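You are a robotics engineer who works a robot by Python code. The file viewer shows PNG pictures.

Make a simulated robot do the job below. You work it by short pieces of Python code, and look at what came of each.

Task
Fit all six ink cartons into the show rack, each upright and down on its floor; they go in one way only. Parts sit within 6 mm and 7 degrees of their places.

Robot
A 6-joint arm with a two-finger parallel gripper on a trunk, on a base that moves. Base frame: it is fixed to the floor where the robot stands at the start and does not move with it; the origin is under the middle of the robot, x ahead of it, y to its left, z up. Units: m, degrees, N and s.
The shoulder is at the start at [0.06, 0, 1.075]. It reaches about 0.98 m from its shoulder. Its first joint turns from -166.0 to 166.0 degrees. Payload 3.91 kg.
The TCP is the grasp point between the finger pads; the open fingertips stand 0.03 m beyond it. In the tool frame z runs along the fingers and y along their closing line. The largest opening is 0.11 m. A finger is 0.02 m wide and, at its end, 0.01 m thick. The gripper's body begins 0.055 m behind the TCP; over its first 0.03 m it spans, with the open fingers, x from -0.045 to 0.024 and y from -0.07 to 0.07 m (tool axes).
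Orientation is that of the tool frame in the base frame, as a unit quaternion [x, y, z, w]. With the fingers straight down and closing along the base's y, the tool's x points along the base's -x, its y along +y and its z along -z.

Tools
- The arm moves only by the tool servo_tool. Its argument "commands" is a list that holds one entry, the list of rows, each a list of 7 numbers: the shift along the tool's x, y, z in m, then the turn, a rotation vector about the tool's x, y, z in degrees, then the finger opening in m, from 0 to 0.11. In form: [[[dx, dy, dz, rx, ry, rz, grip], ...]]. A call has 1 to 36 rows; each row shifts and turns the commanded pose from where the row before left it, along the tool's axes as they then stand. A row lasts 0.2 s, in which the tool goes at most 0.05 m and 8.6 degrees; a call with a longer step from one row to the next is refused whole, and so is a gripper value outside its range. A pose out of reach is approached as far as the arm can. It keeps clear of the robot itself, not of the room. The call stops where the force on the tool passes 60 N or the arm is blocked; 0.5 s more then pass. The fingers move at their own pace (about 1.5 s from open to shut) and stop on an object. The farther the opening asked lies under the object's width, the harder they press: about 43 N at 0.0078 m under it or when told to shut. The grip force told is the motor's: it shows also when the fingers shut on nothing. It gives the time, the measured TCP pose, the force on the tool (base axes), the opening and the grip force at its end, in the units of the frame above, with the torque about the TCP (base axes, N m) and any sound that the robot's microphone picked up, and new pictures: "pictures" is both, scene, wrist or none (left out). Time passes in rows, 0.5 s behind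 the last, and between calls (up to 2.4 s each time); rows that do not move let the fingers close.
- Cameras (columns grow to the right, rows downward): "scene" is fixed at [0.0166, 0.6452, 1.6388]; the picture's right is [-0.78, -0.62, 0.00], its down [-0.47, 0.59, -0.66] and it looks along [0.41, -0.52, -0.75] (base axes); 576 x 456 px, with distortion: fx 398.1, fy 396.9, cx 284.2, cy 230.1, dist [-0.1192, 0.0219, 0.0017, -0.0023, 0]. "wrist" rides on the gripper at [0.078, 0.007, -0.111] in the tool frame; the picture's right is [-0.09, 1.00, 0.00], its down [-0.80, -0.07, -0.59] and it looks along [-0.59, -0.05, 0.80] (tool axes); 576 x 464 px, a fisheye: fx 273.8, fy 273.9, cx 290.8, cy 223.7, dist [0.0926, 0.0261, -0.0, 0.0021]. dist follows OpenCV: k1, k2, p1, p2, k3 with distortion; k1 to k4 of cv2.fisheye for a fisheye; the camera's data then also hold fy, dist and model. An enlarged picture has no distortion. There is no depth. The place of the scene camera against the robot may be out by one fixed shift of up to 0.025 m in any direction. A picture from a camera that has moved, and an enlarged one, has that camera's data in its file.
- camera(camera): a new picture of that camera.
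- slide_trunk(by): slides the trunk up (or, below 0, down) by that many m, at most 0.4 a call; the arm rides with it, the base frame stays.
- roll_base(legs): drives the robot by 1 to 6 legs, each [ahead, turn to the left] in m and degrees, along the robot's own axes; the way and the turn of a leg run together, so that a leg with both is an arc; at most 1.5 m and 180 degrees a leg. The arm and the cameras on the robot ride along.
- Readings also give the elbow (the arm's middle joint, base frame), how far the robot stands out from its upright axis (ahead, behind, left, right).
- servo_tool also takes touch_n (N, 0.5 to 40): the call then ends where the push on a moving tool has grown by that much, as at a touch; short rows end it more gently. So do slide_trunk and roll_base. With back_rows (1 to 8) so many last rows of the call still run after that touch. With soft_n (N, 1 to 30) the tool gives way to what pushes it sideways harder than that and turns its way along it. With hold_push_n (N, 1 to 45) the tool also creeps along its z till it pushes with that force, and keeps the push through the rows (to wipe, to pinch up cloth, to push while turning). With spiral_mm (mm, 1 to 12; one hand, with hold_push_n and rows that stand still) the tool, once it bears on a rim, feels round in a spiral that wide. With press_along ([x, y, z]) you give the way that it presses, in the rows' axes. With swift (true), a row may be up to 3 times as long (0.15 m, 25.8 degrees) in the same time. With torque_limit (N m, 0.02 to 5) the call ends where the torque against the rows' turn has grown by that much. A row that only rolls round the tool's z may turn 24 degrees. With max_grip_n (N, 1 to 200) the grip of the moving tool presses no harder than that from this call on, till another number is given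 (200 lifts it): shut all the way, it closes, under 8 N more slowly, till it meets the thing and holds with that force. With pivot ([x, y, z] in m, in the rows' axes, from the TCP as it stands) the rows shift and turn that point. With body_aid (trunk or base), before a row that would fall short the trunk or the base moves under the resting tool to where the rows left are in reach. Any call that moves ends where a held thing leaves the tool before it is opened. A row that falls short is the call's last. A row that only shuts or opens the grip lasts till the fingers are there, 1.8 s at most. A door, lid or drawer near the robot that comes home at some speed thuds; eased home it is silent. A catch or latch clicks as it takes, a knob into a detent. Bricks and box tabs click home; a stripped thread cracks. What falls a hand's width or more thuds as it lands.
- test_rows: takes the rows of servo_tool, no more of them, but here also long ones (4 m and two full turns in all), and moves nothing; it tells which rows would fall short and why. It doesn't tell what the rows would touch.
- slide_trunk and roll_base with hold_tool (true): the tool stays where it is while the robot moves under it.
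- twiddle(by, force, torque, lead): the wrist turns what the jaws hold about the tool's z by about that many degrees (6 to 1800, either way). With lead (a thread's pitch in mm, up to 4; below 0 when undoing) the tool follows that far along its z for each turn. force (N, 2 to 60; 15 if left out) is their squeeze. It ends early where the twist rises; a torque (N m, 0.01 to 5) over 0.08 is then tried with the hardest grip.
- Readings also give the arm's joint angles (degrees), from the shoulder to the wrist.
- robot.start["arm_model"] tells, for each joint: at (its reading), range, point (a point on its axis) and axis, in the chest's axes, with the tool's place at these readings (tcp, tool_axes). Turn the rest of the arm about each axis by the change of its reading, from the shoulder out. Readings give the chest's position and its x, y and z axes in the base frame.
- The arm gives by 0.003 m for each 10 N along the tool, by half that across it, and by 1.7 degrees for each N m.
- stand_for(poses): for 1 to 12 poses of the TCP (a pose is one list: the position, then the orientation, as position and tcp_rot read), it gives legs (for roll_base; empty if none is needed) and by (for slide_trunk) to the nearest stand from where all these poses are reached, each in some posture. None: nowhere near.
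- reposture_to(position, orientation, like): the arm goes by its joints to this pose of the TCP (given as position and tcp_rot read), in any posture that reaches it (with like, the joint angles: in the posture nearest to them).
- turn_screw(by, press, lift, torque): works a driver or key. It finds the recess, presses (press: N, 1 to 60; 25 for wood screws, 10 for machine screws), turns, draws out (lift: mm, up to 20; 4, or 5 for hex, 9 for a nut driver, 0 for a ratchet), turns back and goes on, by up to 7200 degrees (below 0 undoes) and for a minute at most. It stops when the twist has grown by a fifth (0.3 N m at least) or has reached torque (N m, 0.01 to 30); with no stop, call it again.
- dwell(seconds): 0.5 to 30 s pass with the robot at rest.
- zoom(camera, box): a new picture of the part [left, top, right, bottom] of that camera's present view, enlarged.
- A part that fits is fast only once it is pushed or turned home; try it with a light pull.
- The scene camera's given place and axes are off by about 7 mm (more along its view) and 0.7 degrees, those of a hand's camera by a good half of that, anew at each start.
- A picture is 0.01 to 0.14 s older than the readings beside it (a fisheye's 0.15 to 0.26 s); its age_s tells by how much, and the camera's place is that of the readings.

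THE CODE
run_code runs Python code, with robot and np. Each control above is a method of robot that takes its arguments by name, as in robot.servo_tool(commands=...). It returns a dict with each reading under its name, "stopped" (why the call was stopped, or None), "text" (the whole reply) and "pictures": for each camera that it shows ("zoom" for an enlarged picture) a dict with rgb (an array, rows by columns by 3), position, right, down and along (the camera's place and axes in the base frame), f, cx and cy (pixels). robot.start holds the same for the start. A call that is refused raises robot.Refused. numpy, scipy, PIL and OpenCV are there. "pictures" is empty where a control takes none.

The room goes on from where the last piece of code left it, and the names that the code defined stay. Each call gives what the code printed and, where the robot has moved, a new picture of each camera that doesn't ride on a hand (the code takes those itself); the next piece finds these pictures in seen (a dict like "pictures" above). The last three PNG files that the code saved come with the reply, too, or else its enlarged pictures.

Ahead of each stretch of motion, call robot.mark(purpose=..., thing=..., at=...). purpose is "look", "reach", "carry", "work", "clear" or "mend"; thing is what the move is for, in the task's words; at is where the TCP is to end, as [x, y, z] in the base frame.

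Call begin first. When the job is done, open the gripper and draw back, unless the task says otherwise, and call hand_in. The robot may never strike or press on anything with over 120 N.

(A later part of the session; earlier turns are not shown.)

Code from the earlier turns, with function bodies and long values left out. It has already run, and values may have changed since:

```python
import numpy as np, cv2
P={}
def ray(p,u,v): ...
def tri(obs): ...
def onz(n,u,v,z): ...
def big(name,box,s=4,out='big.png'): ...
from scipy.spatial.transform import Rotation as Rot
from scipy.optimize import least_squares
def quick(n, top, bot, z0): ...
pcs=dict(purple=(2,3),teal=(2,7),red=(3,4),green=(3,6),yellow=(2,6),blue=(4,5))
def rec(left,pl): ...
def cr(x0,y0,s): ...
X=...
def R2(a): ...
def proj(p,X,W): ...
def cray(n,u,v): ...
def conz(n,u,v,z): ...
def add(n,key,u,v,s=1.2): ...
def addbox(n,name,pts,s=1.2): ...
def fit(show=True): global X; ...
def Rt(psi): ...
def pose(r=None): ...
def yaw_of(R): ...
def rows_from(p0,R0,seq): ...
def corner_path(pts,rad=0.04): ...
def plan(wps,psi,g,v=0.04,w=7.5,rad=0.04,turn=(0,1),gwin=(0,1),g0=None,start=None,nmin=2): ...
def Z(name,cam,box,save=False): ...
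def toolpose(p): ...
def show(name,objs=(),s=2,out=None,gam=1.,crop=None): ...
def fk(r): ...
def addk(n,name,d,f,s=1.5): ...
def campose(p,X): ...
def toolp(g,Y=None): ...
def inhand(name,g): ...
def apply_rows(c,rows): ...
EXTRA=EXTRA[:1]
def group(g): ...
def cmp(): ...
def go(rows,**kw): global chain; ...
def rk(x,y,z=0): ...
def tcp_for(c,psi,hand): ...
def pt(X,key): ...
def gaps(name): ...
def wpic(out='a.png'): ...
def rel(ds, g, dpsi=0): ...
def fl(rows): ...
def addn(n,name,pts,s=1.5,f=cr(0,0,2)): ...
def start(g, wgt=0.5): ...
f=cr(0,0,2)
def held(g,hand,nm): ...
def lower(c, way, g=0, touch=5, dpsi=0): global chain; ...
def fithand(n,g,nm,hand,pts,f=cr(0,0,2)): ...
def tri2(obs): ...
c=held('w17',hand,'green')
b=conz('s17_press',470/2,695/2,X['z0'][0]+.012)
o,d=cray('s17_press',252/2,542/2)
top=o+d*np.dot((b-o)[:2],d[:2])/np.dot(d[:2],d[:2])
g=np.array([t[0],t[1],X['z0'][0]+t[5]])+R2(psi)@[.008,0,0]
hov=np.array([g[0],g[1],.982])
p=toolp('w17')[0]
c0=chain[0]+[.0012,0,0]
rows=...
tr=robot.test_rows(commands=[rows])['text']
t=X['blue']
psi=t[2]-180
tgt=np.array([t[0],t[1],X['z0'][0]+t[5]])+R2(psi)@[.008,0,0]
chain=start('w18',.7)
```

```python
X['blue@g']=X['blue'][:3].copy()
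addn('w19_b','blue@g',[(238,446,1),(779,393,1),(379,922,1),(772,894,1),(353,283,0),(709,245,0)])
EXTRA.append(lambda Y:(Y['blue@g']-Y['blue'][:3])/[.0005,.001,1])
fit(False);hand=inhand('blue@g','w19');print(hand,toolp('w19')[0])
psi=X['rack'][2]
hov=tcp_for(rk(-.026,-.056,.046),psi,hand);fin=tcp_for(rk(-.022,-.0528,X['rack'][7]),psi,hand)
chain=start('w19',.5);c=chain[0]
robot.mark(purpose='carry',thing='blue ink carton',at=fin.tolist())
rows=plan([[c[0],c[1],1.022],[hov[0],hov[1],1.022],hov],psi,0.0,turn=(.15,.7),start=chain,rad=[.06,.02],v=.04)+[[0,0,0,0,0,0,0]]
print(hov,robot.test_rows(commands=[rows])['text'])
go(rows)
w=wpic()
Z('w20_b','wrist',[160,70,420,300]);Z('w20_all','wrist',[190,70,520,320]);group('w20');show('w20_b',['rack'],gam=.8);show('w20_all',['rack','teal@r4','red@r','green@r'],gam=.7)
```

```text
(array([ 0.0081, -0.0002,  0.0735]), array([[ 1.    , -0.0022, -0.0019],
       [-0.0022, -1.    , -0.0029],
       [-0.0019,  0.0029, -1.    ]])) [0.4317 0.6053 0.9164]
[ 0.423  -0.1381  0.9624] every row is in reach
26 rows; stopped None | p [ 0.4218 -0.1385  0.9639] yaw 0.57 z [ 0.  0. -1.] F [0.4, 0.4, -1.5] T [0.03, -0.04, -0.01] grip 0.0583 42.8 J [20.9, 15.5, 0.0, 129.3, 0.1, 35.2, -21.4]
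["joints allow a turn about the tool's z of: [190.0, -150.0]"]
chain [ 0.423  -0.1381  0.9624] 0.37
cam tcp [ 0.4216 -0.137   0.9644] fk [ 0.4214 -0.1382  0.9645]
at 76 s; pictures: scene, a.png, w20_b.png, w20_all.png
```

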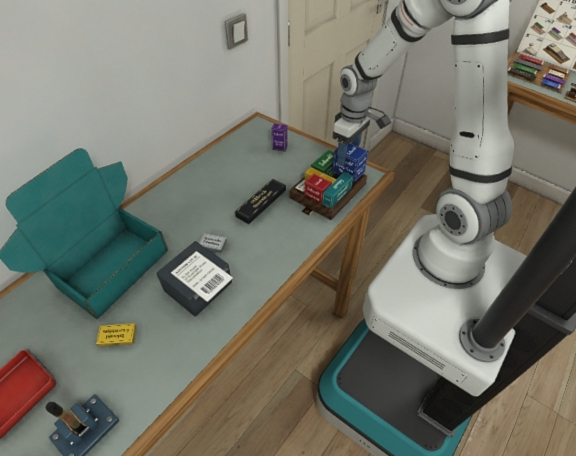

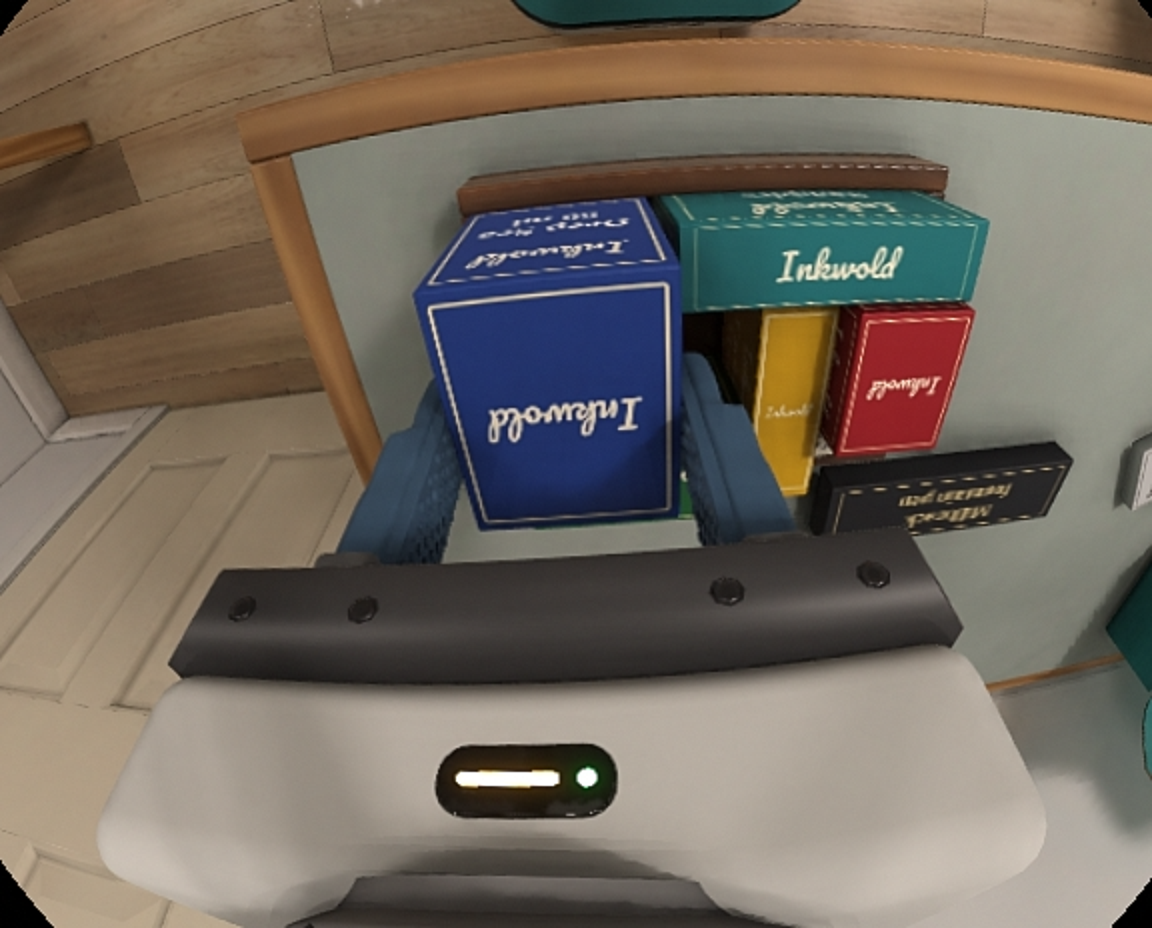

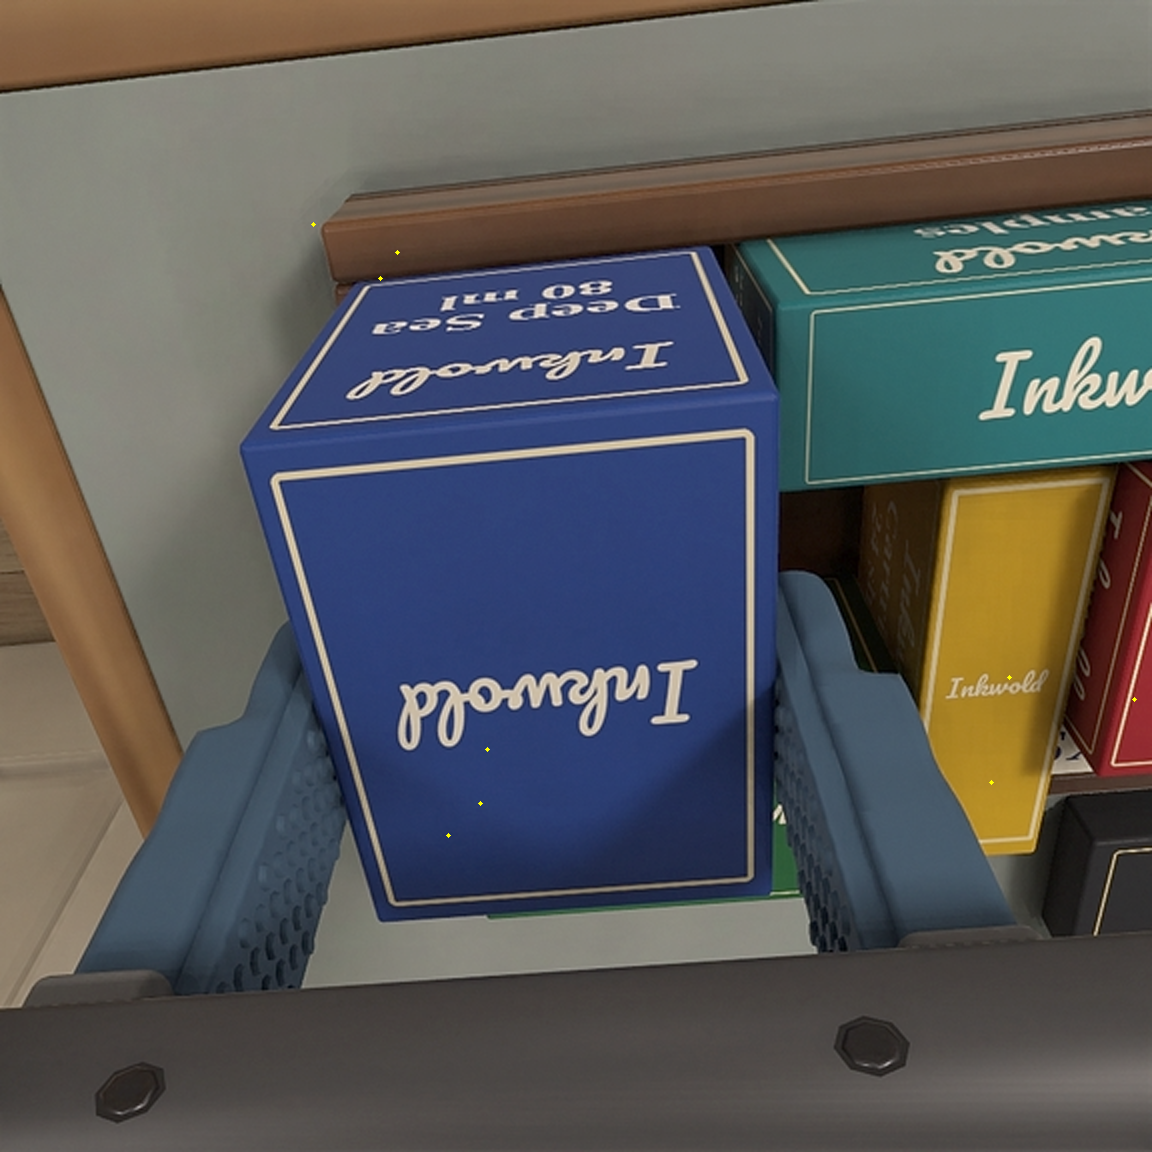

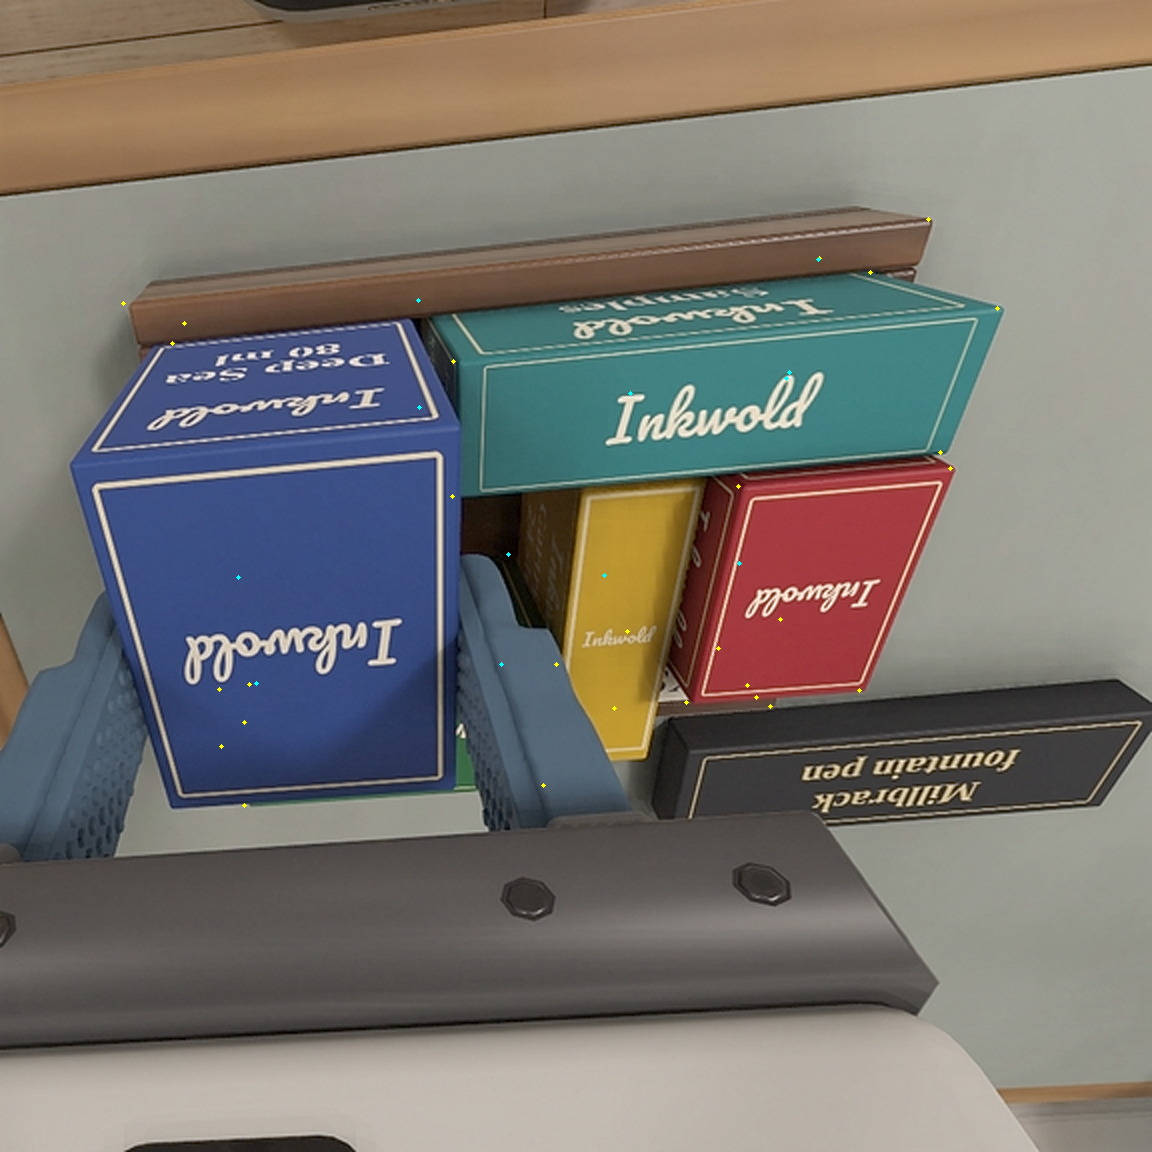

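```python
addk('w20_all','rack',{('ot',-1,-1):(130,302),('ot',-1,1):(933,219),('ob',-1,-1):(152,280),('ob',-1,1):(864,206)},f,1.5)
addk('w20_b','rack',{('ot',-1,-1):(321,224),('ob',-1,-1):(351,194)},f,2)
addn('w20_all','teal@r4',[(460,361,1),(1003,308,1),(946,452,1)])
addn('w20_all','red@r',[(743,486,1),(955,468,1),(862,691,1),(690,702,1)])
addn('w20_b','teal@r4',[(779,305,1)],2)
addn('w20_b','yellow@r',[(1035,852,1)],2)
addn('w20_b','green@r',[(487,917,1)],2)
fit(False);gaps('teal@r4');gaps('yellow@r');gaps('green@r');print(toolp('w20')[0]);c=held('w20',hand,'blue')
```

```text
teal@r4 x -60.3..-32.2  y -20.2..82.9 yaw 90.04 | walls x +-60.4 y +-83.1 sign from 31.1 38.3
yellow@r x -29.3..58.4  y 10.2..38.2 yaw 0.09 | walls x +-60.4 y +-83.1 sign from 31.1 38.3
green@r x 17.3..60.6  y -80.2..8.0 yaw 90.18 | walls x +-60.4 y +-83.1 sign from 31.1 38.3
[ 0.4215 -0.1381  0.9646]
held centre [-27.5 -56.2  40.3] x -64.0..9.1 y -85.4..-27.1 z 40.2..40.4 yaw -179.66 up [ 0.0017 -0.0009  1.    ]
at 76 s; pictures: none, as the robot has not moved
```

```python
robot.mark(purpose='carry',thing='blue ink carton',at=tcp_for(rk(-.022,-.053,X['rack'][7]),psi,hand).tolist())
lower(c,[(-21.7,-51.6,31),(-21.7,-51.6,17),(-22,-53.2,6),(-22,-53.2,-2)],dpsi=-.2)
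Z('w21_b','wrist',[160,70,420,300]);Z('w21_all','wrist',[180,70,560,330]);group('w21');show('w21_b',['rack'],gam=.8);show('w21_all',['rack','teal@r4','red@r','green@r'],gam=.7)
```

```text
11 rows; stopped stopped in row 11: the force on the tool changed by as much as was asked; the commanded pose now lies on the row's line, as far along as the tool got | p [ 0.4285 -0.1362  0.9246] yaw -0.00 z [ 0.002  0.    -1.   ] F [-0.7, -0.4, -1.6] T [-0.01, 0.0, 0.04] grip 0.0583 42.8 J [20.3, 21.1, 0.0, 129.7, 0.1, 29.2, -20.4]
["joints allow a turn about the tool's z of: [190.0, -150.0]", "stopped in row 11: the force on the tool changed by as much as was asked; the commanded pose now lies on the row's line, as far along as the tool got"]
chain [ 0.4284 -0.1351  0.92  ] 0.17
at 79 s; pictures: scene, w21_b.png, w21_all.png
```

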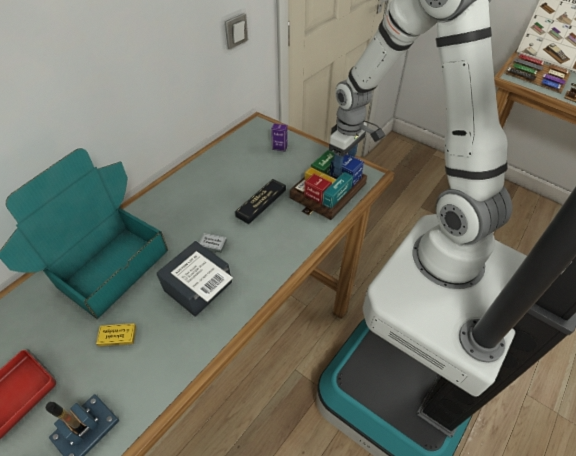

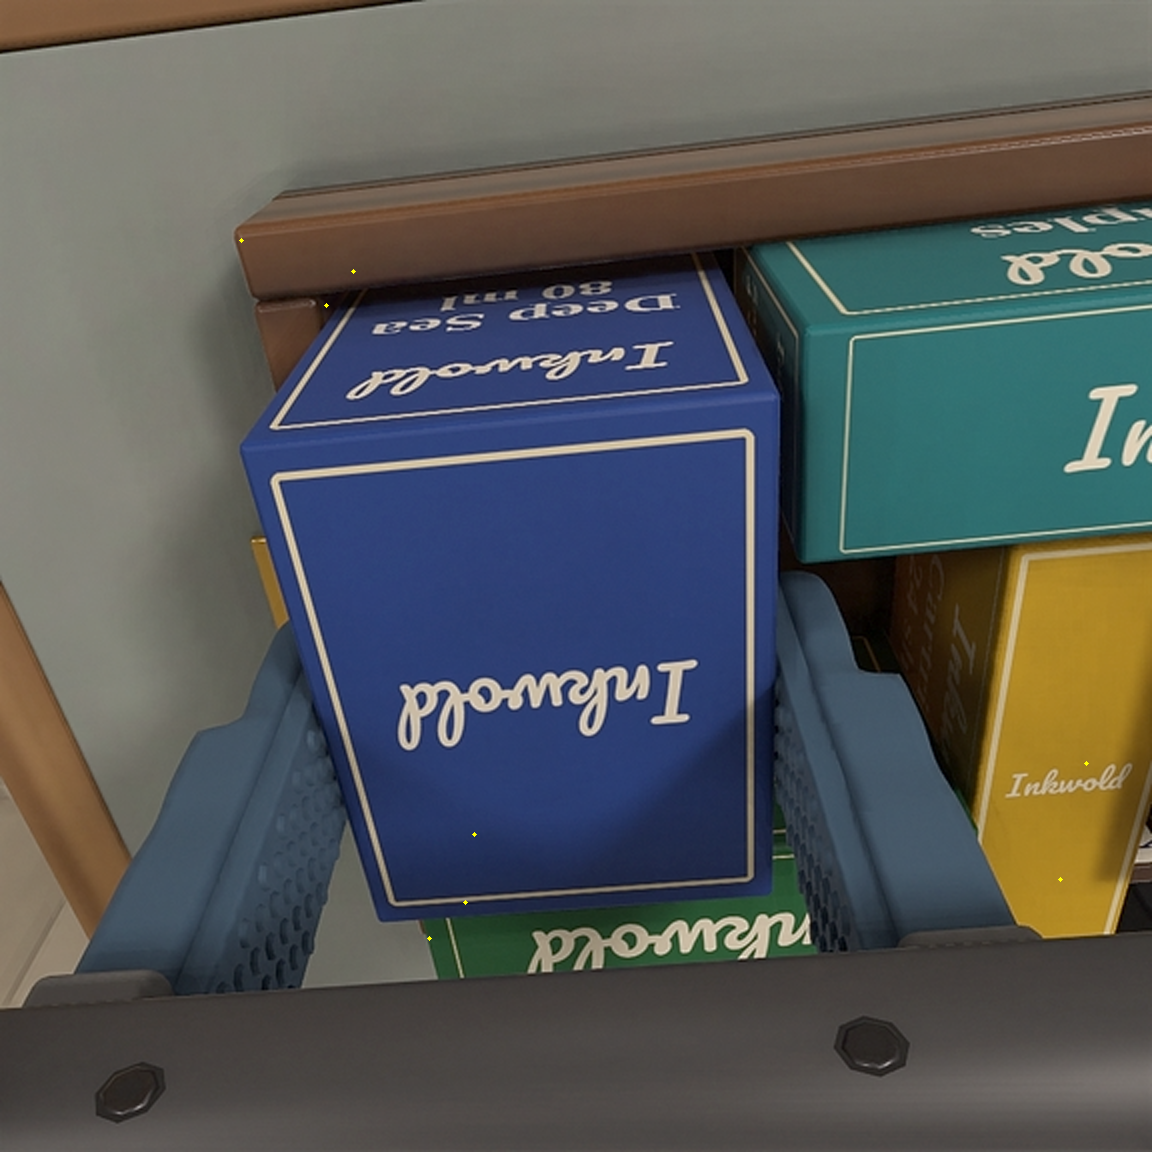

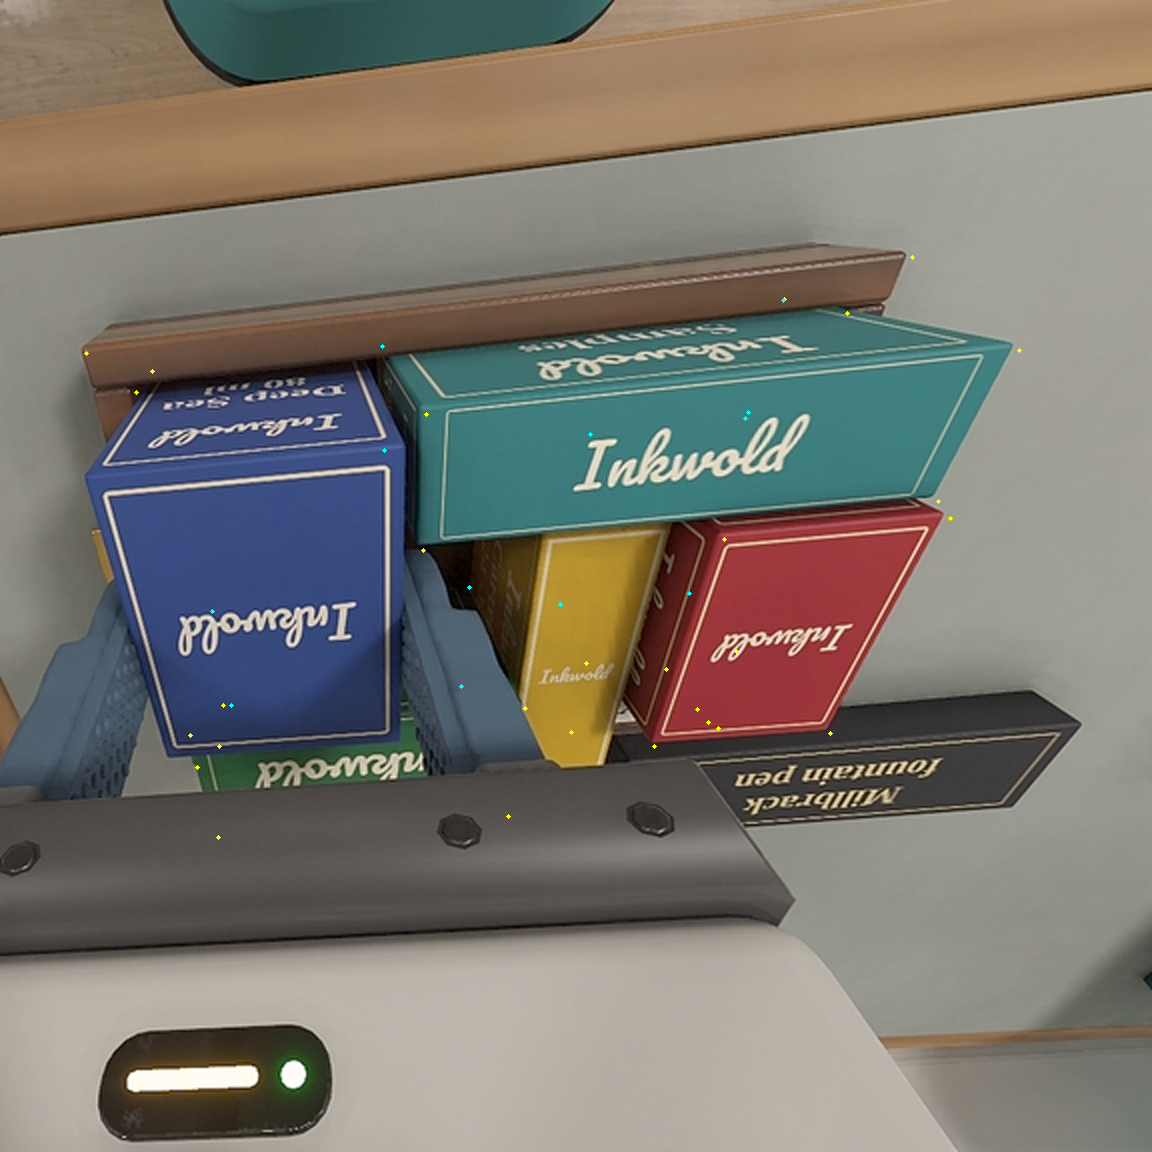

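```python
addk('w21_all','rack',{('ot',-1,-1):(81,346),('ot',-1,1):(907,252),('ob',-1,-1):(110,324),('ob',-1,1):(825,242)},f,1.5)
addk('w21_b','rack',{('ot',-1,-1):(233,230),('ob',-1,-1):(284,191),('it',-1,-1):(319,296)},f,2)
addn('w21_all','teal@r4',[(419,407,1),(1014,343,1),(932,496,1),(417,544,1)])
addn('w21_all','red@r',[(716,532,1),(945,512,1),(826,730,1),(650,741,1)])
addn('w21_b','teal@r4',[(807,329,1),(801,563,1)],2)
fit(False);gaps('teal@r4');gaps('green@r');print(toolp('w21')[0]);c=held('w21',hand,'blue')
for k in pcs: print(k,X[k])
print(X['fing'],X['wrist'],X['z0'])
```

```text
teal@r4 x -60.3..-32.2  y -20.2..82.9 yaw 90.05 | walls x +-60.4 y +-83.2 sign from 31.1 38.3
green@r x 17.3..60.6  y -80.2..8.0 yaw 90.16 | walls x +-60.4 y +-83.2 sign from 31.1 38.3
[ 0.4282 -0.1357  0.9249]
held centre [-20.6 -53.7   0.7] x -57.1..15.9 y -82.8..-24.6 z 0.6..0.7 yaw 179.75 up [ 0.0006 -0.0015  1.    ]
purple [ 0.6753 -0.1515 24.7653  0.0432  0.0282  0.0807]
teal [ 0.7009  0.0005 17.0806  0.1031  0.028   0.0648]
red [ 0.7489  0.1278 93.9982  0.0581  0.0432  0.0691]
green [  0.7161   0.235  100.2633   0.088    0.043    0.0621]
yellow [  0.4294   0.2277 141.9307   0.0877   0.0279   0.0554]
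blue [  0.424    0.6069 163.7889   0.0727   0.0579   0.0734]
[0.0099 0.0553 0.0259] [ 0.0048 -0.0031 -0.0035 -0.0004 -0.0027  0.0067] [0.843]
at 79 s; pictures: none, as the robot has not moved
```

```python
p=toolp('w21')[0];chain=(p+[0,.0003,-.0005],Rt(.17));X['blue@r']=np.array([*rk(c[0],c[1])[:2],X['rack'][2]-.2])
EXTRA.append(lambda Y,v=X['blue@r'].copy():(Y['blue@r']-v)/[.003,.003,2])
robot.mark(purpose='clear',thing='blue ink carton',at=p.tolist())
go([[0,0,0,0,0,0,.07]])
t=X['purple'];psi=t[2]-90;g=np.array([t[0],t[1],X['z0'][0]+t[5]+.0134]);hov=np.array([t[0],t[1],.985])
robot.mark(purpose='reach',thing='purple ink carton',at=g.tolist())
c0=chain[0]
rows=plan([[c0[0],c0[1],1.005],[hov[0]-.02,hov[1],1.0],hov],psi,.07,turn=(.2,.95),start=chain,rad=[.03,.03],w=8.2)+[[0,0,0,0,0,0,.07]]
print(robot.test_rows(commands=[rows])['text'])
go(rows)
Z('s22_rack','scene',[281,125,377,221]);show('s22_rack',['blue@r','green@r'],gam=.7)
Z('w22_p','wrist',[195,85,375,265]);group('w22');show('w22_p',['purple'],gam=.8)
w=wpic()
```

```text
1 rows; stopped None | p [ 0.4289 -0.1363  0.9241] yaw -0.00 z [ 0.002  0.    -1.   ] F [0.2, 0.4, 0.1] T [0.0, -0.01, -0.01] grip 0.0702 0.0 J [20.3, 21.2, 0.0, 129.7, 0.1, 29.1, -20.4]
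['mean force: [-0.33, 0.53, -0.3]', "joints allow a turn about the tool's z of: [190.0, -150.0]"]
chain [ 0.4282 -0.1354  0.9244] 0.17
every row is in reach
17 rows; stopped None | p [ 0.6775 -0.1526  0.9842] yaw -65.09 z [-0.0032 -0.0051 -1.    ] F [-0.3, -0.1, 0.4] T [-0.02, 0.04, -0.01] grip 0.0702 0.1 J [13.8, 42.5, 0.0, 77.8, -0.3, 59.8, 51.4]
["joints allow a turn about the tool's z of: [120.0, -220.0]"]
chain [ 0.6753 -0.1515  0.985 ] -65.23
cam tcp [ 0.6792 -0.1521  0.9853] fk [ 0.6771 -0.1529  0.985 ]
at 84 s; pictures: scene, s22_rack.png, w22_p.png, a.png
```

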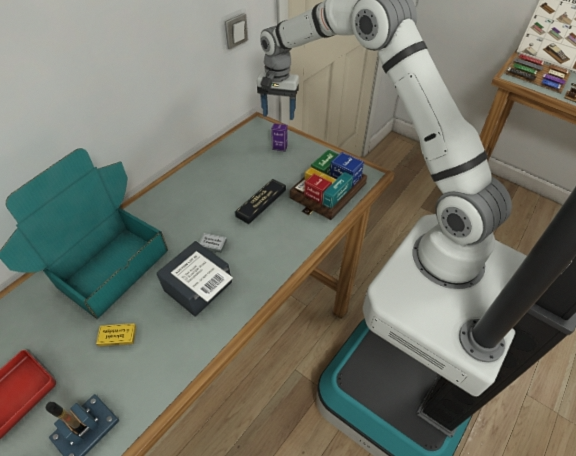

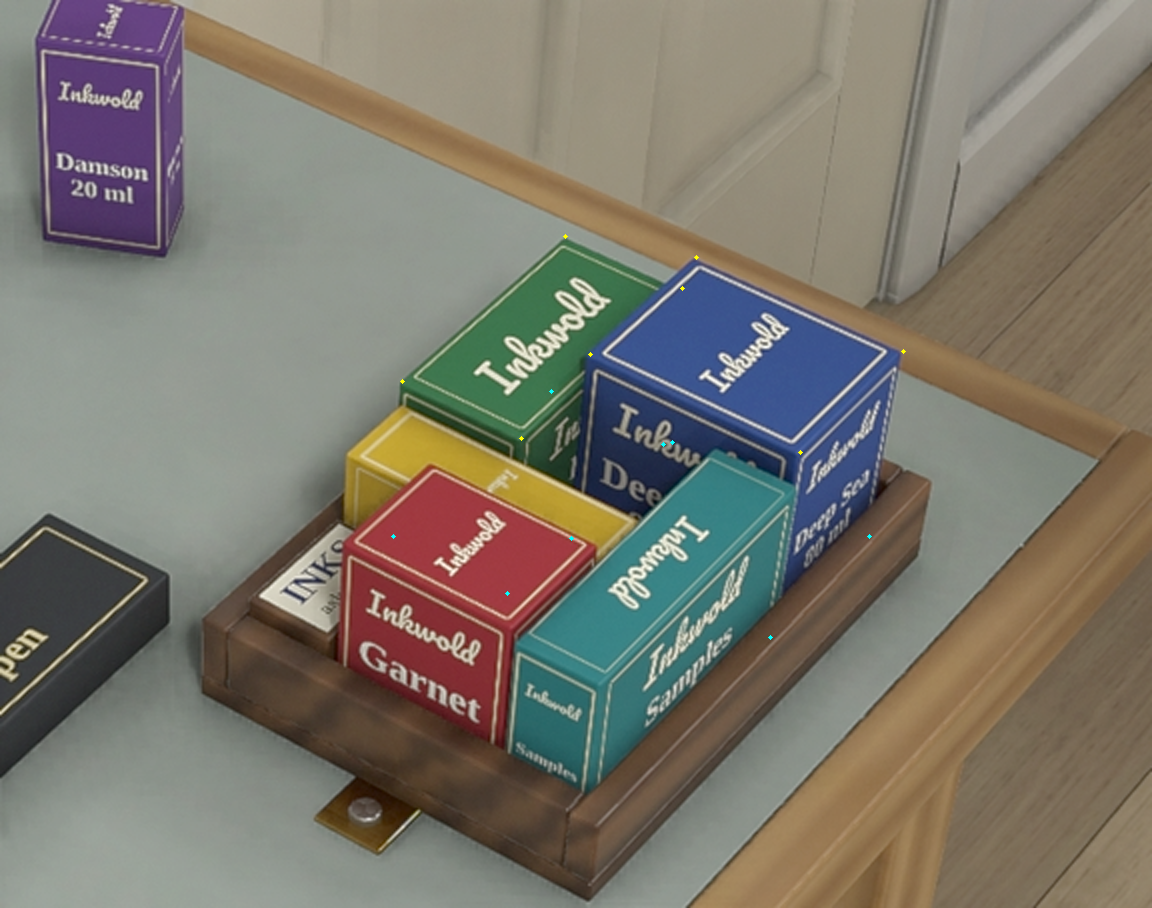

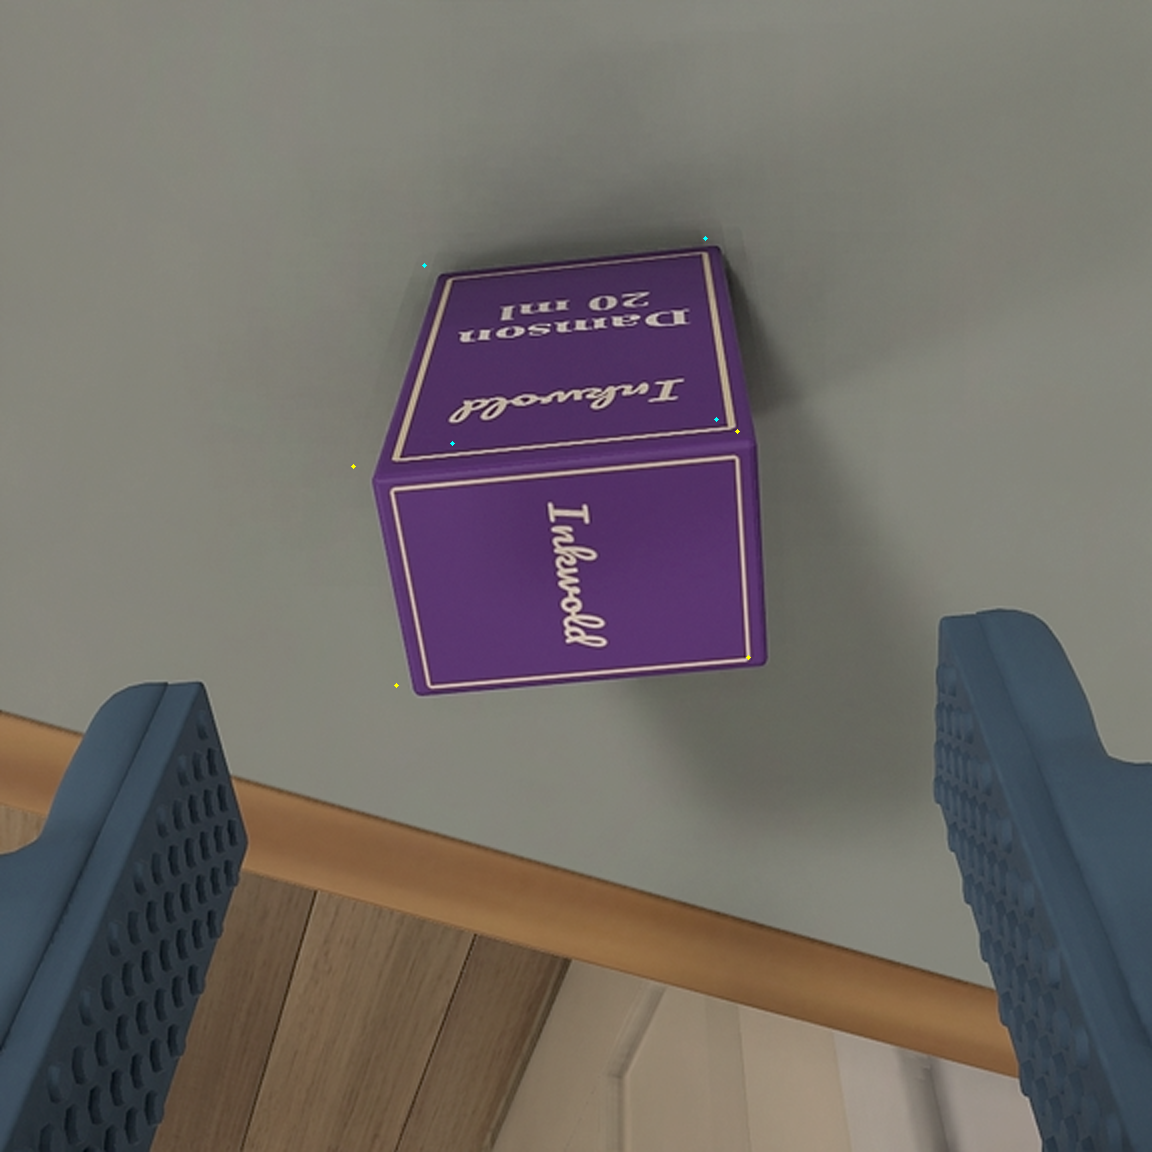

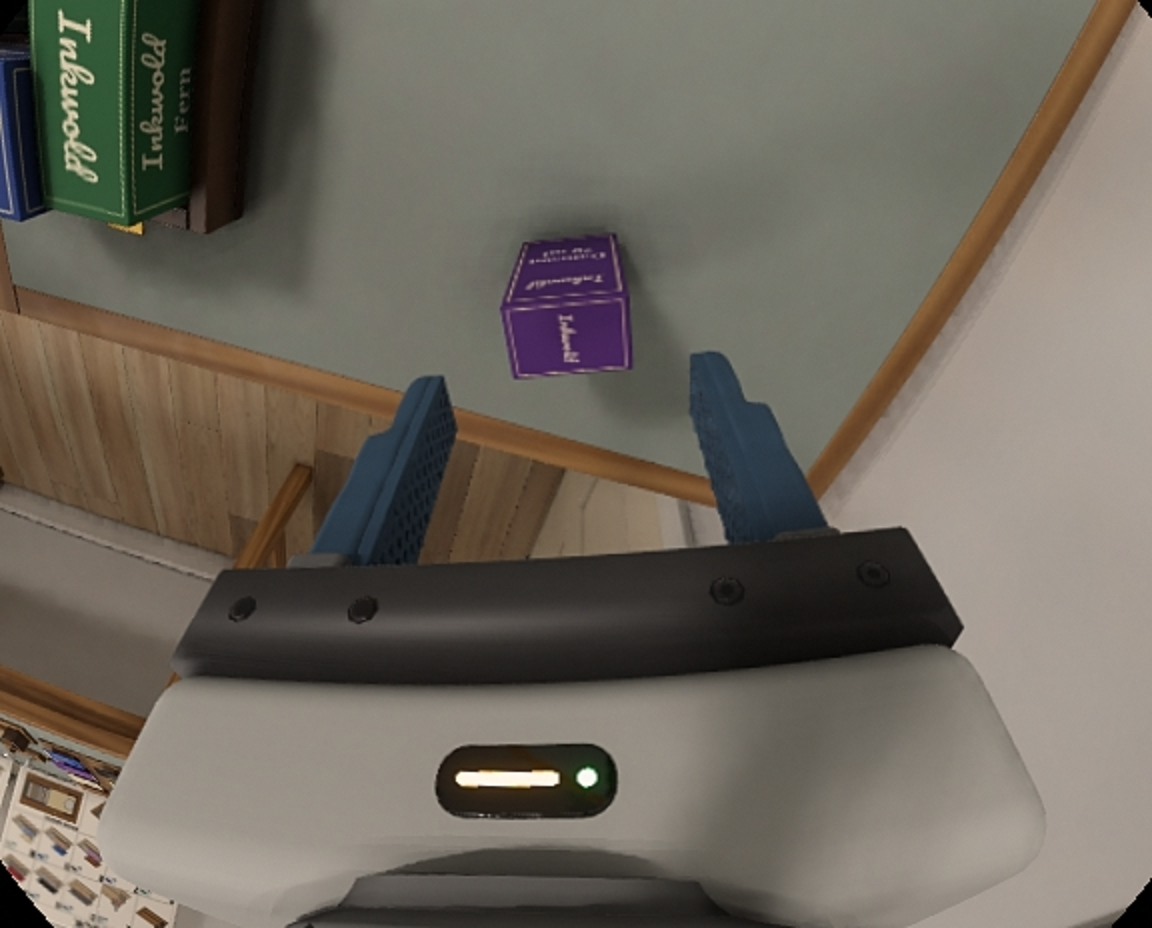

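```python
addn('w22_p','purple',[(372,478,1),(756,441,1),(415,697,1),(768,664,1),(438,273,0),(720,245,0)])
addn('s22_rack','blue@r',[(696,259,1),(903,352,1),(800,453,1),(588,356,1)],1.2)
addn('s22_rack','green@r',[(565,238,1),(401,384,1),(521,440,1)],1.2)
fit(False);gaps('blue@r');gaps('green@r');print(X['purple'],toolp('w22')[0])
t=X['purple'];psi=t[2]-90;tgt=np.array([t[0],t[1],X['z0'][0]+t[5]+.0135])
chain=start('w22',.7)
robot.mark(purpose='reach',thing='purple ink carton',at=tgt.tolist())
go(plan([[tgt[0],tgt[1],.965],tgt],psi,.07,v=.02,start=chain,rad=.01)+[[0,0,0,0,0,0,0]]*2)
Z('w23_p','wrist',[185,110,395,300]);group('w23')
show('w23_p',['purple'],gam=.8)
Z('s23_p','scene',[232,85,328,181]);show('s23_p',['purple'],gam=.8)
```

```text
blue@r x -57.3..15.6  y -82.2..-24.1 yaw -0.08 | walls x +-60.4 y +-83.2 sign from 31.1 38.3
green@r x 16.9..60.3  y -79.7..8.6 yaw 90.24 | walls x +-60.4 y +-83.2 sign from 31.1 38.3
[ 0.6757 -0.1516 25.0003  0.0432  0.0282  0.0808] [ 0.6772 -0.152   0.9846]
6 rows; stopped None | p [ 0.6744 -0.1527  0.9389] yaw -65.09 z [ 0.0028  0.0006 -1.    ] F [-0.3, -0.4, -0.3] T [-0.04, -0.02, 0.02] grip 0.0415 42.7 J [14.0, 45.1, 0.0, 80.9, 0.1, 53.8, 51.1]
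['mean force: [0.09, -0.18, 0.41]', "joints allow a turn about the tool's z of: [120.0, -220.0]"]
chain [ 0.6757 -0.1516  0.9372] -65.00
at 86 s; pictures: scene, w23_p.png, s23_p.png
```

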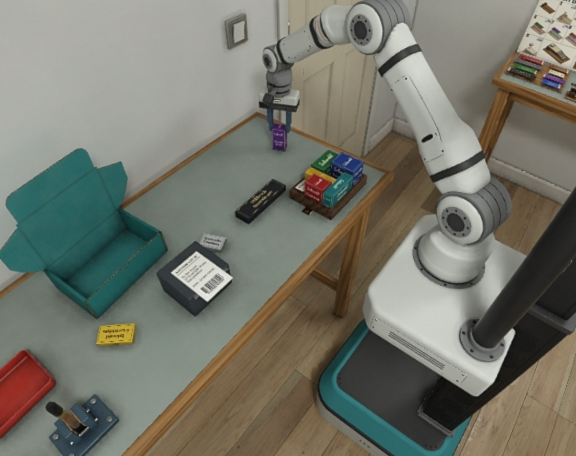

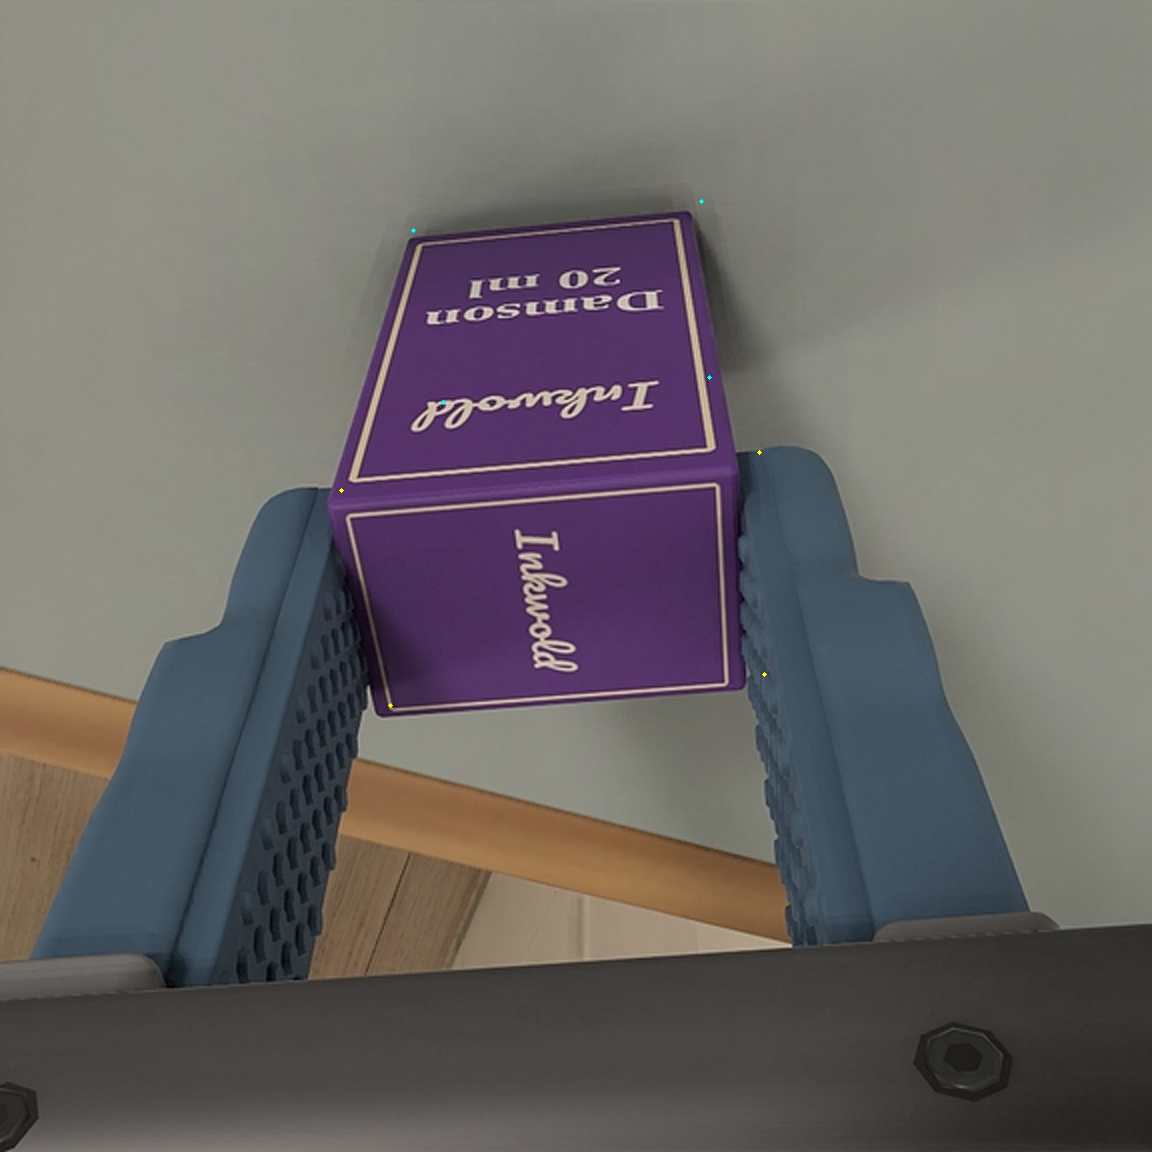

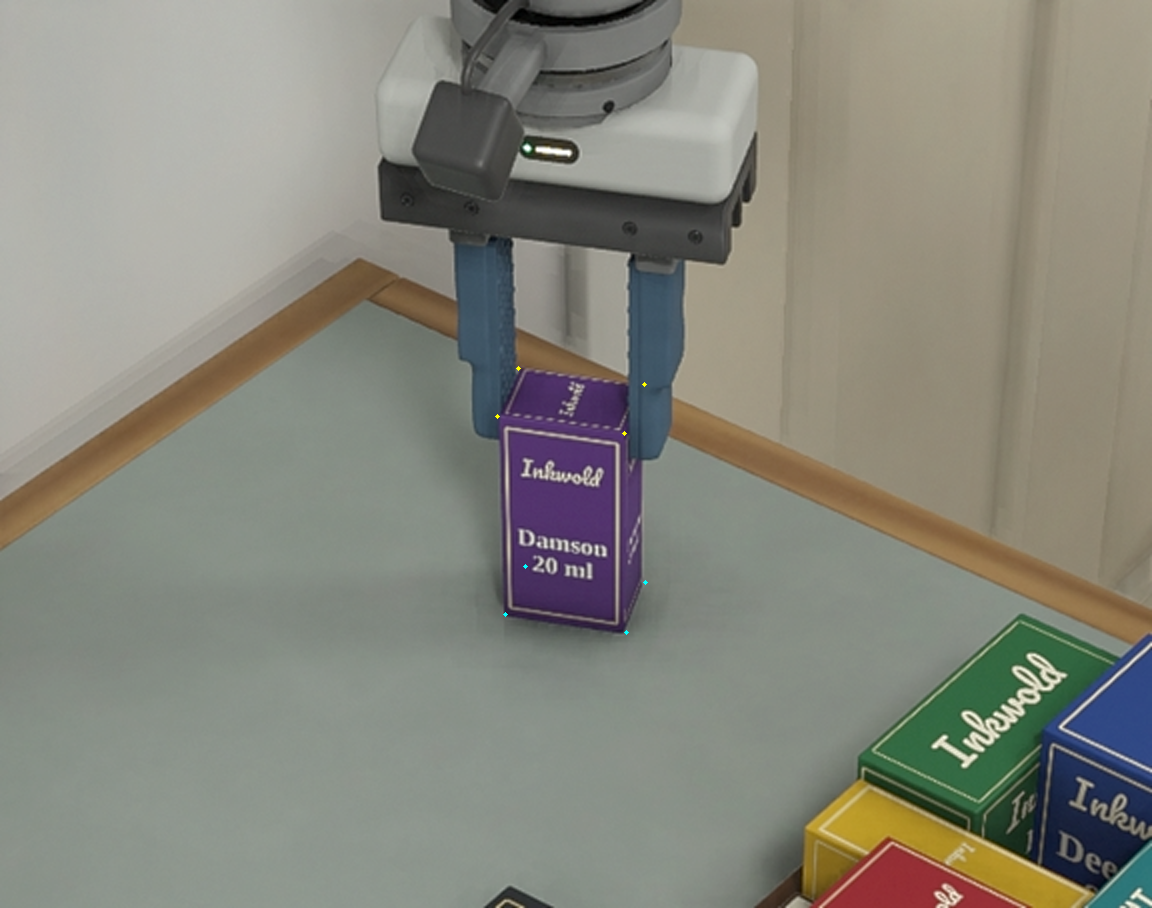

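```python
hand=inhand('purple','w23');hand=(hand[0]*[1,0,1],hand[1]);print(hand)
def fithand(n,g,nm,hand,pts,f=cr(0,0,2),pri=[.003,.002,.003,.02,.02,.01]):
    p,R=toolp(g);L,W,H=X[nm][3:6]
    def cs(v,ks):
        Q=Rot.from_rotvec(v[3:]).as_matrix()@hand[1]
        return np.array([p+R@(hand[0]+v[:3]+Q@[i*L/2,j*W/2,k*H]) for i,j,k in ks])
    K=[];U=[]
    for u,v,k in pts:
        ks=[(i,j,k) for i in(-1,1) for j in(-1,1)];uv=np.array(f(u,v));K.append(ks[int(np.argmin(np.linalg.norm(proj(P[n],X,cs(np.zeros(6),ks))-uv,axis=1)))]);U.append(uv)
    s=least_squares(lambda v:np.r_[((proj(P[n],X,cs(v,K))-U)/1.).ravel(),v/pri],np.zeros(6),x_scale=1e-3)
    print('hand change mm',s.x[:3]*1000,'deg',np.degrees(s.x[3:]),'rms',np.sqrt((s.fun[:-6]**2).mean()))
    return hand[0]+s.x[:3],Rot.from_rotvec(s.x[3:]).as_matrix()@hand[1]
hand2=fithand('w23_p','w23','purple',hand,[(327,503,1),(739,466,1),(378,718,1),(747,688,1),(408,237,0),(691,210,0)])
print(hand2,'top centre',hand2[0]+hand2[1]@[0,0,X['purple'][5]])
```

```text
(array([0.0009, 0.    , 0.0963]), array([[ 0.0025,  1.    , -0.0008],
       [ 1.    , -0.0025,  0.0018],
       [ 0.0018, -0.0008, -1.    ]]))
hand change mm [-1.2799  0.0711  0.1909] deg [-0.474   0.2579 -0.1544] rms 0.7641164719600669
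(array([-0.0003,  0.0001,  0.0964]), array([[ 0.0052,  1.    , -0.0053],
       [ 1.    , -0.0053, -0.0065],
       [-0.0065, -0.0053, -1.    ]])) top centre [-0.0008 -0.0005  0.0157]
at 86 s; pictures: none, as the robot has not moved
```

```python
hand=hand2;psi=-90+X['rack'][2]
hov=tcp_for(rk(-.0075,-.007,.091),psi,hand);fin=tcp_for(rk(-.0075,-.007,X['rack'][7]),psi,hand)
chain=start('w23',.5);c=chain[0]
robot.mark(purpose='carry',thing='purple ink carton',at=fin.tolist())
rows=plan([[c[0],c[1],1.045],[hov[0],hov[1],1.045],hov],psi,0.0,turn=(.2,.85),start=chain,rad=[.06,.025],v=.032)+[[0,0,0,0,0,0,0]]
print(hov,robot.test_rows(commands=[rows])['text'])
go(rows)
w=wpic()
Z('w24_p','wrist',[185,110,395,300]);Z('w24_all','wrist',[150,30,430,300]);group('w24');show('w24_p',['rack','blue@r','green@r','teal@r4','yellow@r'],gam=.8);show('w24_all',['rack','teal@r4','red@r','green@r','blue@r'],gam=.7)
```

```text
[ 0.433  -0.0889  1.0304] every row is in reach
15 rows; stopped None | p [ 0.4318 -0.0906  1.0301] yaw -89.60 z [-0.0014  0.0014 -1.    ] F [-0.1, -0.1, -1.0] T [-0.06, -0.01, -0.01] grip 0.0415 42.9 J [13.6, 7.8, 0.0, 126.4, 0.1, 45.9, 75.9]
["joints allow a turn about the tool's z of: [90.0, -250.0]"]
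chain [ 0.433  -0.0889  1.0304] -89.63
cam tcp [ 0.4345 -0.0883  1.0307] fk [ 0.4317 -0.0901  1.03  ]
at 90 s; pictures: scene, a.png, w24_p.png, w24_all.png
```

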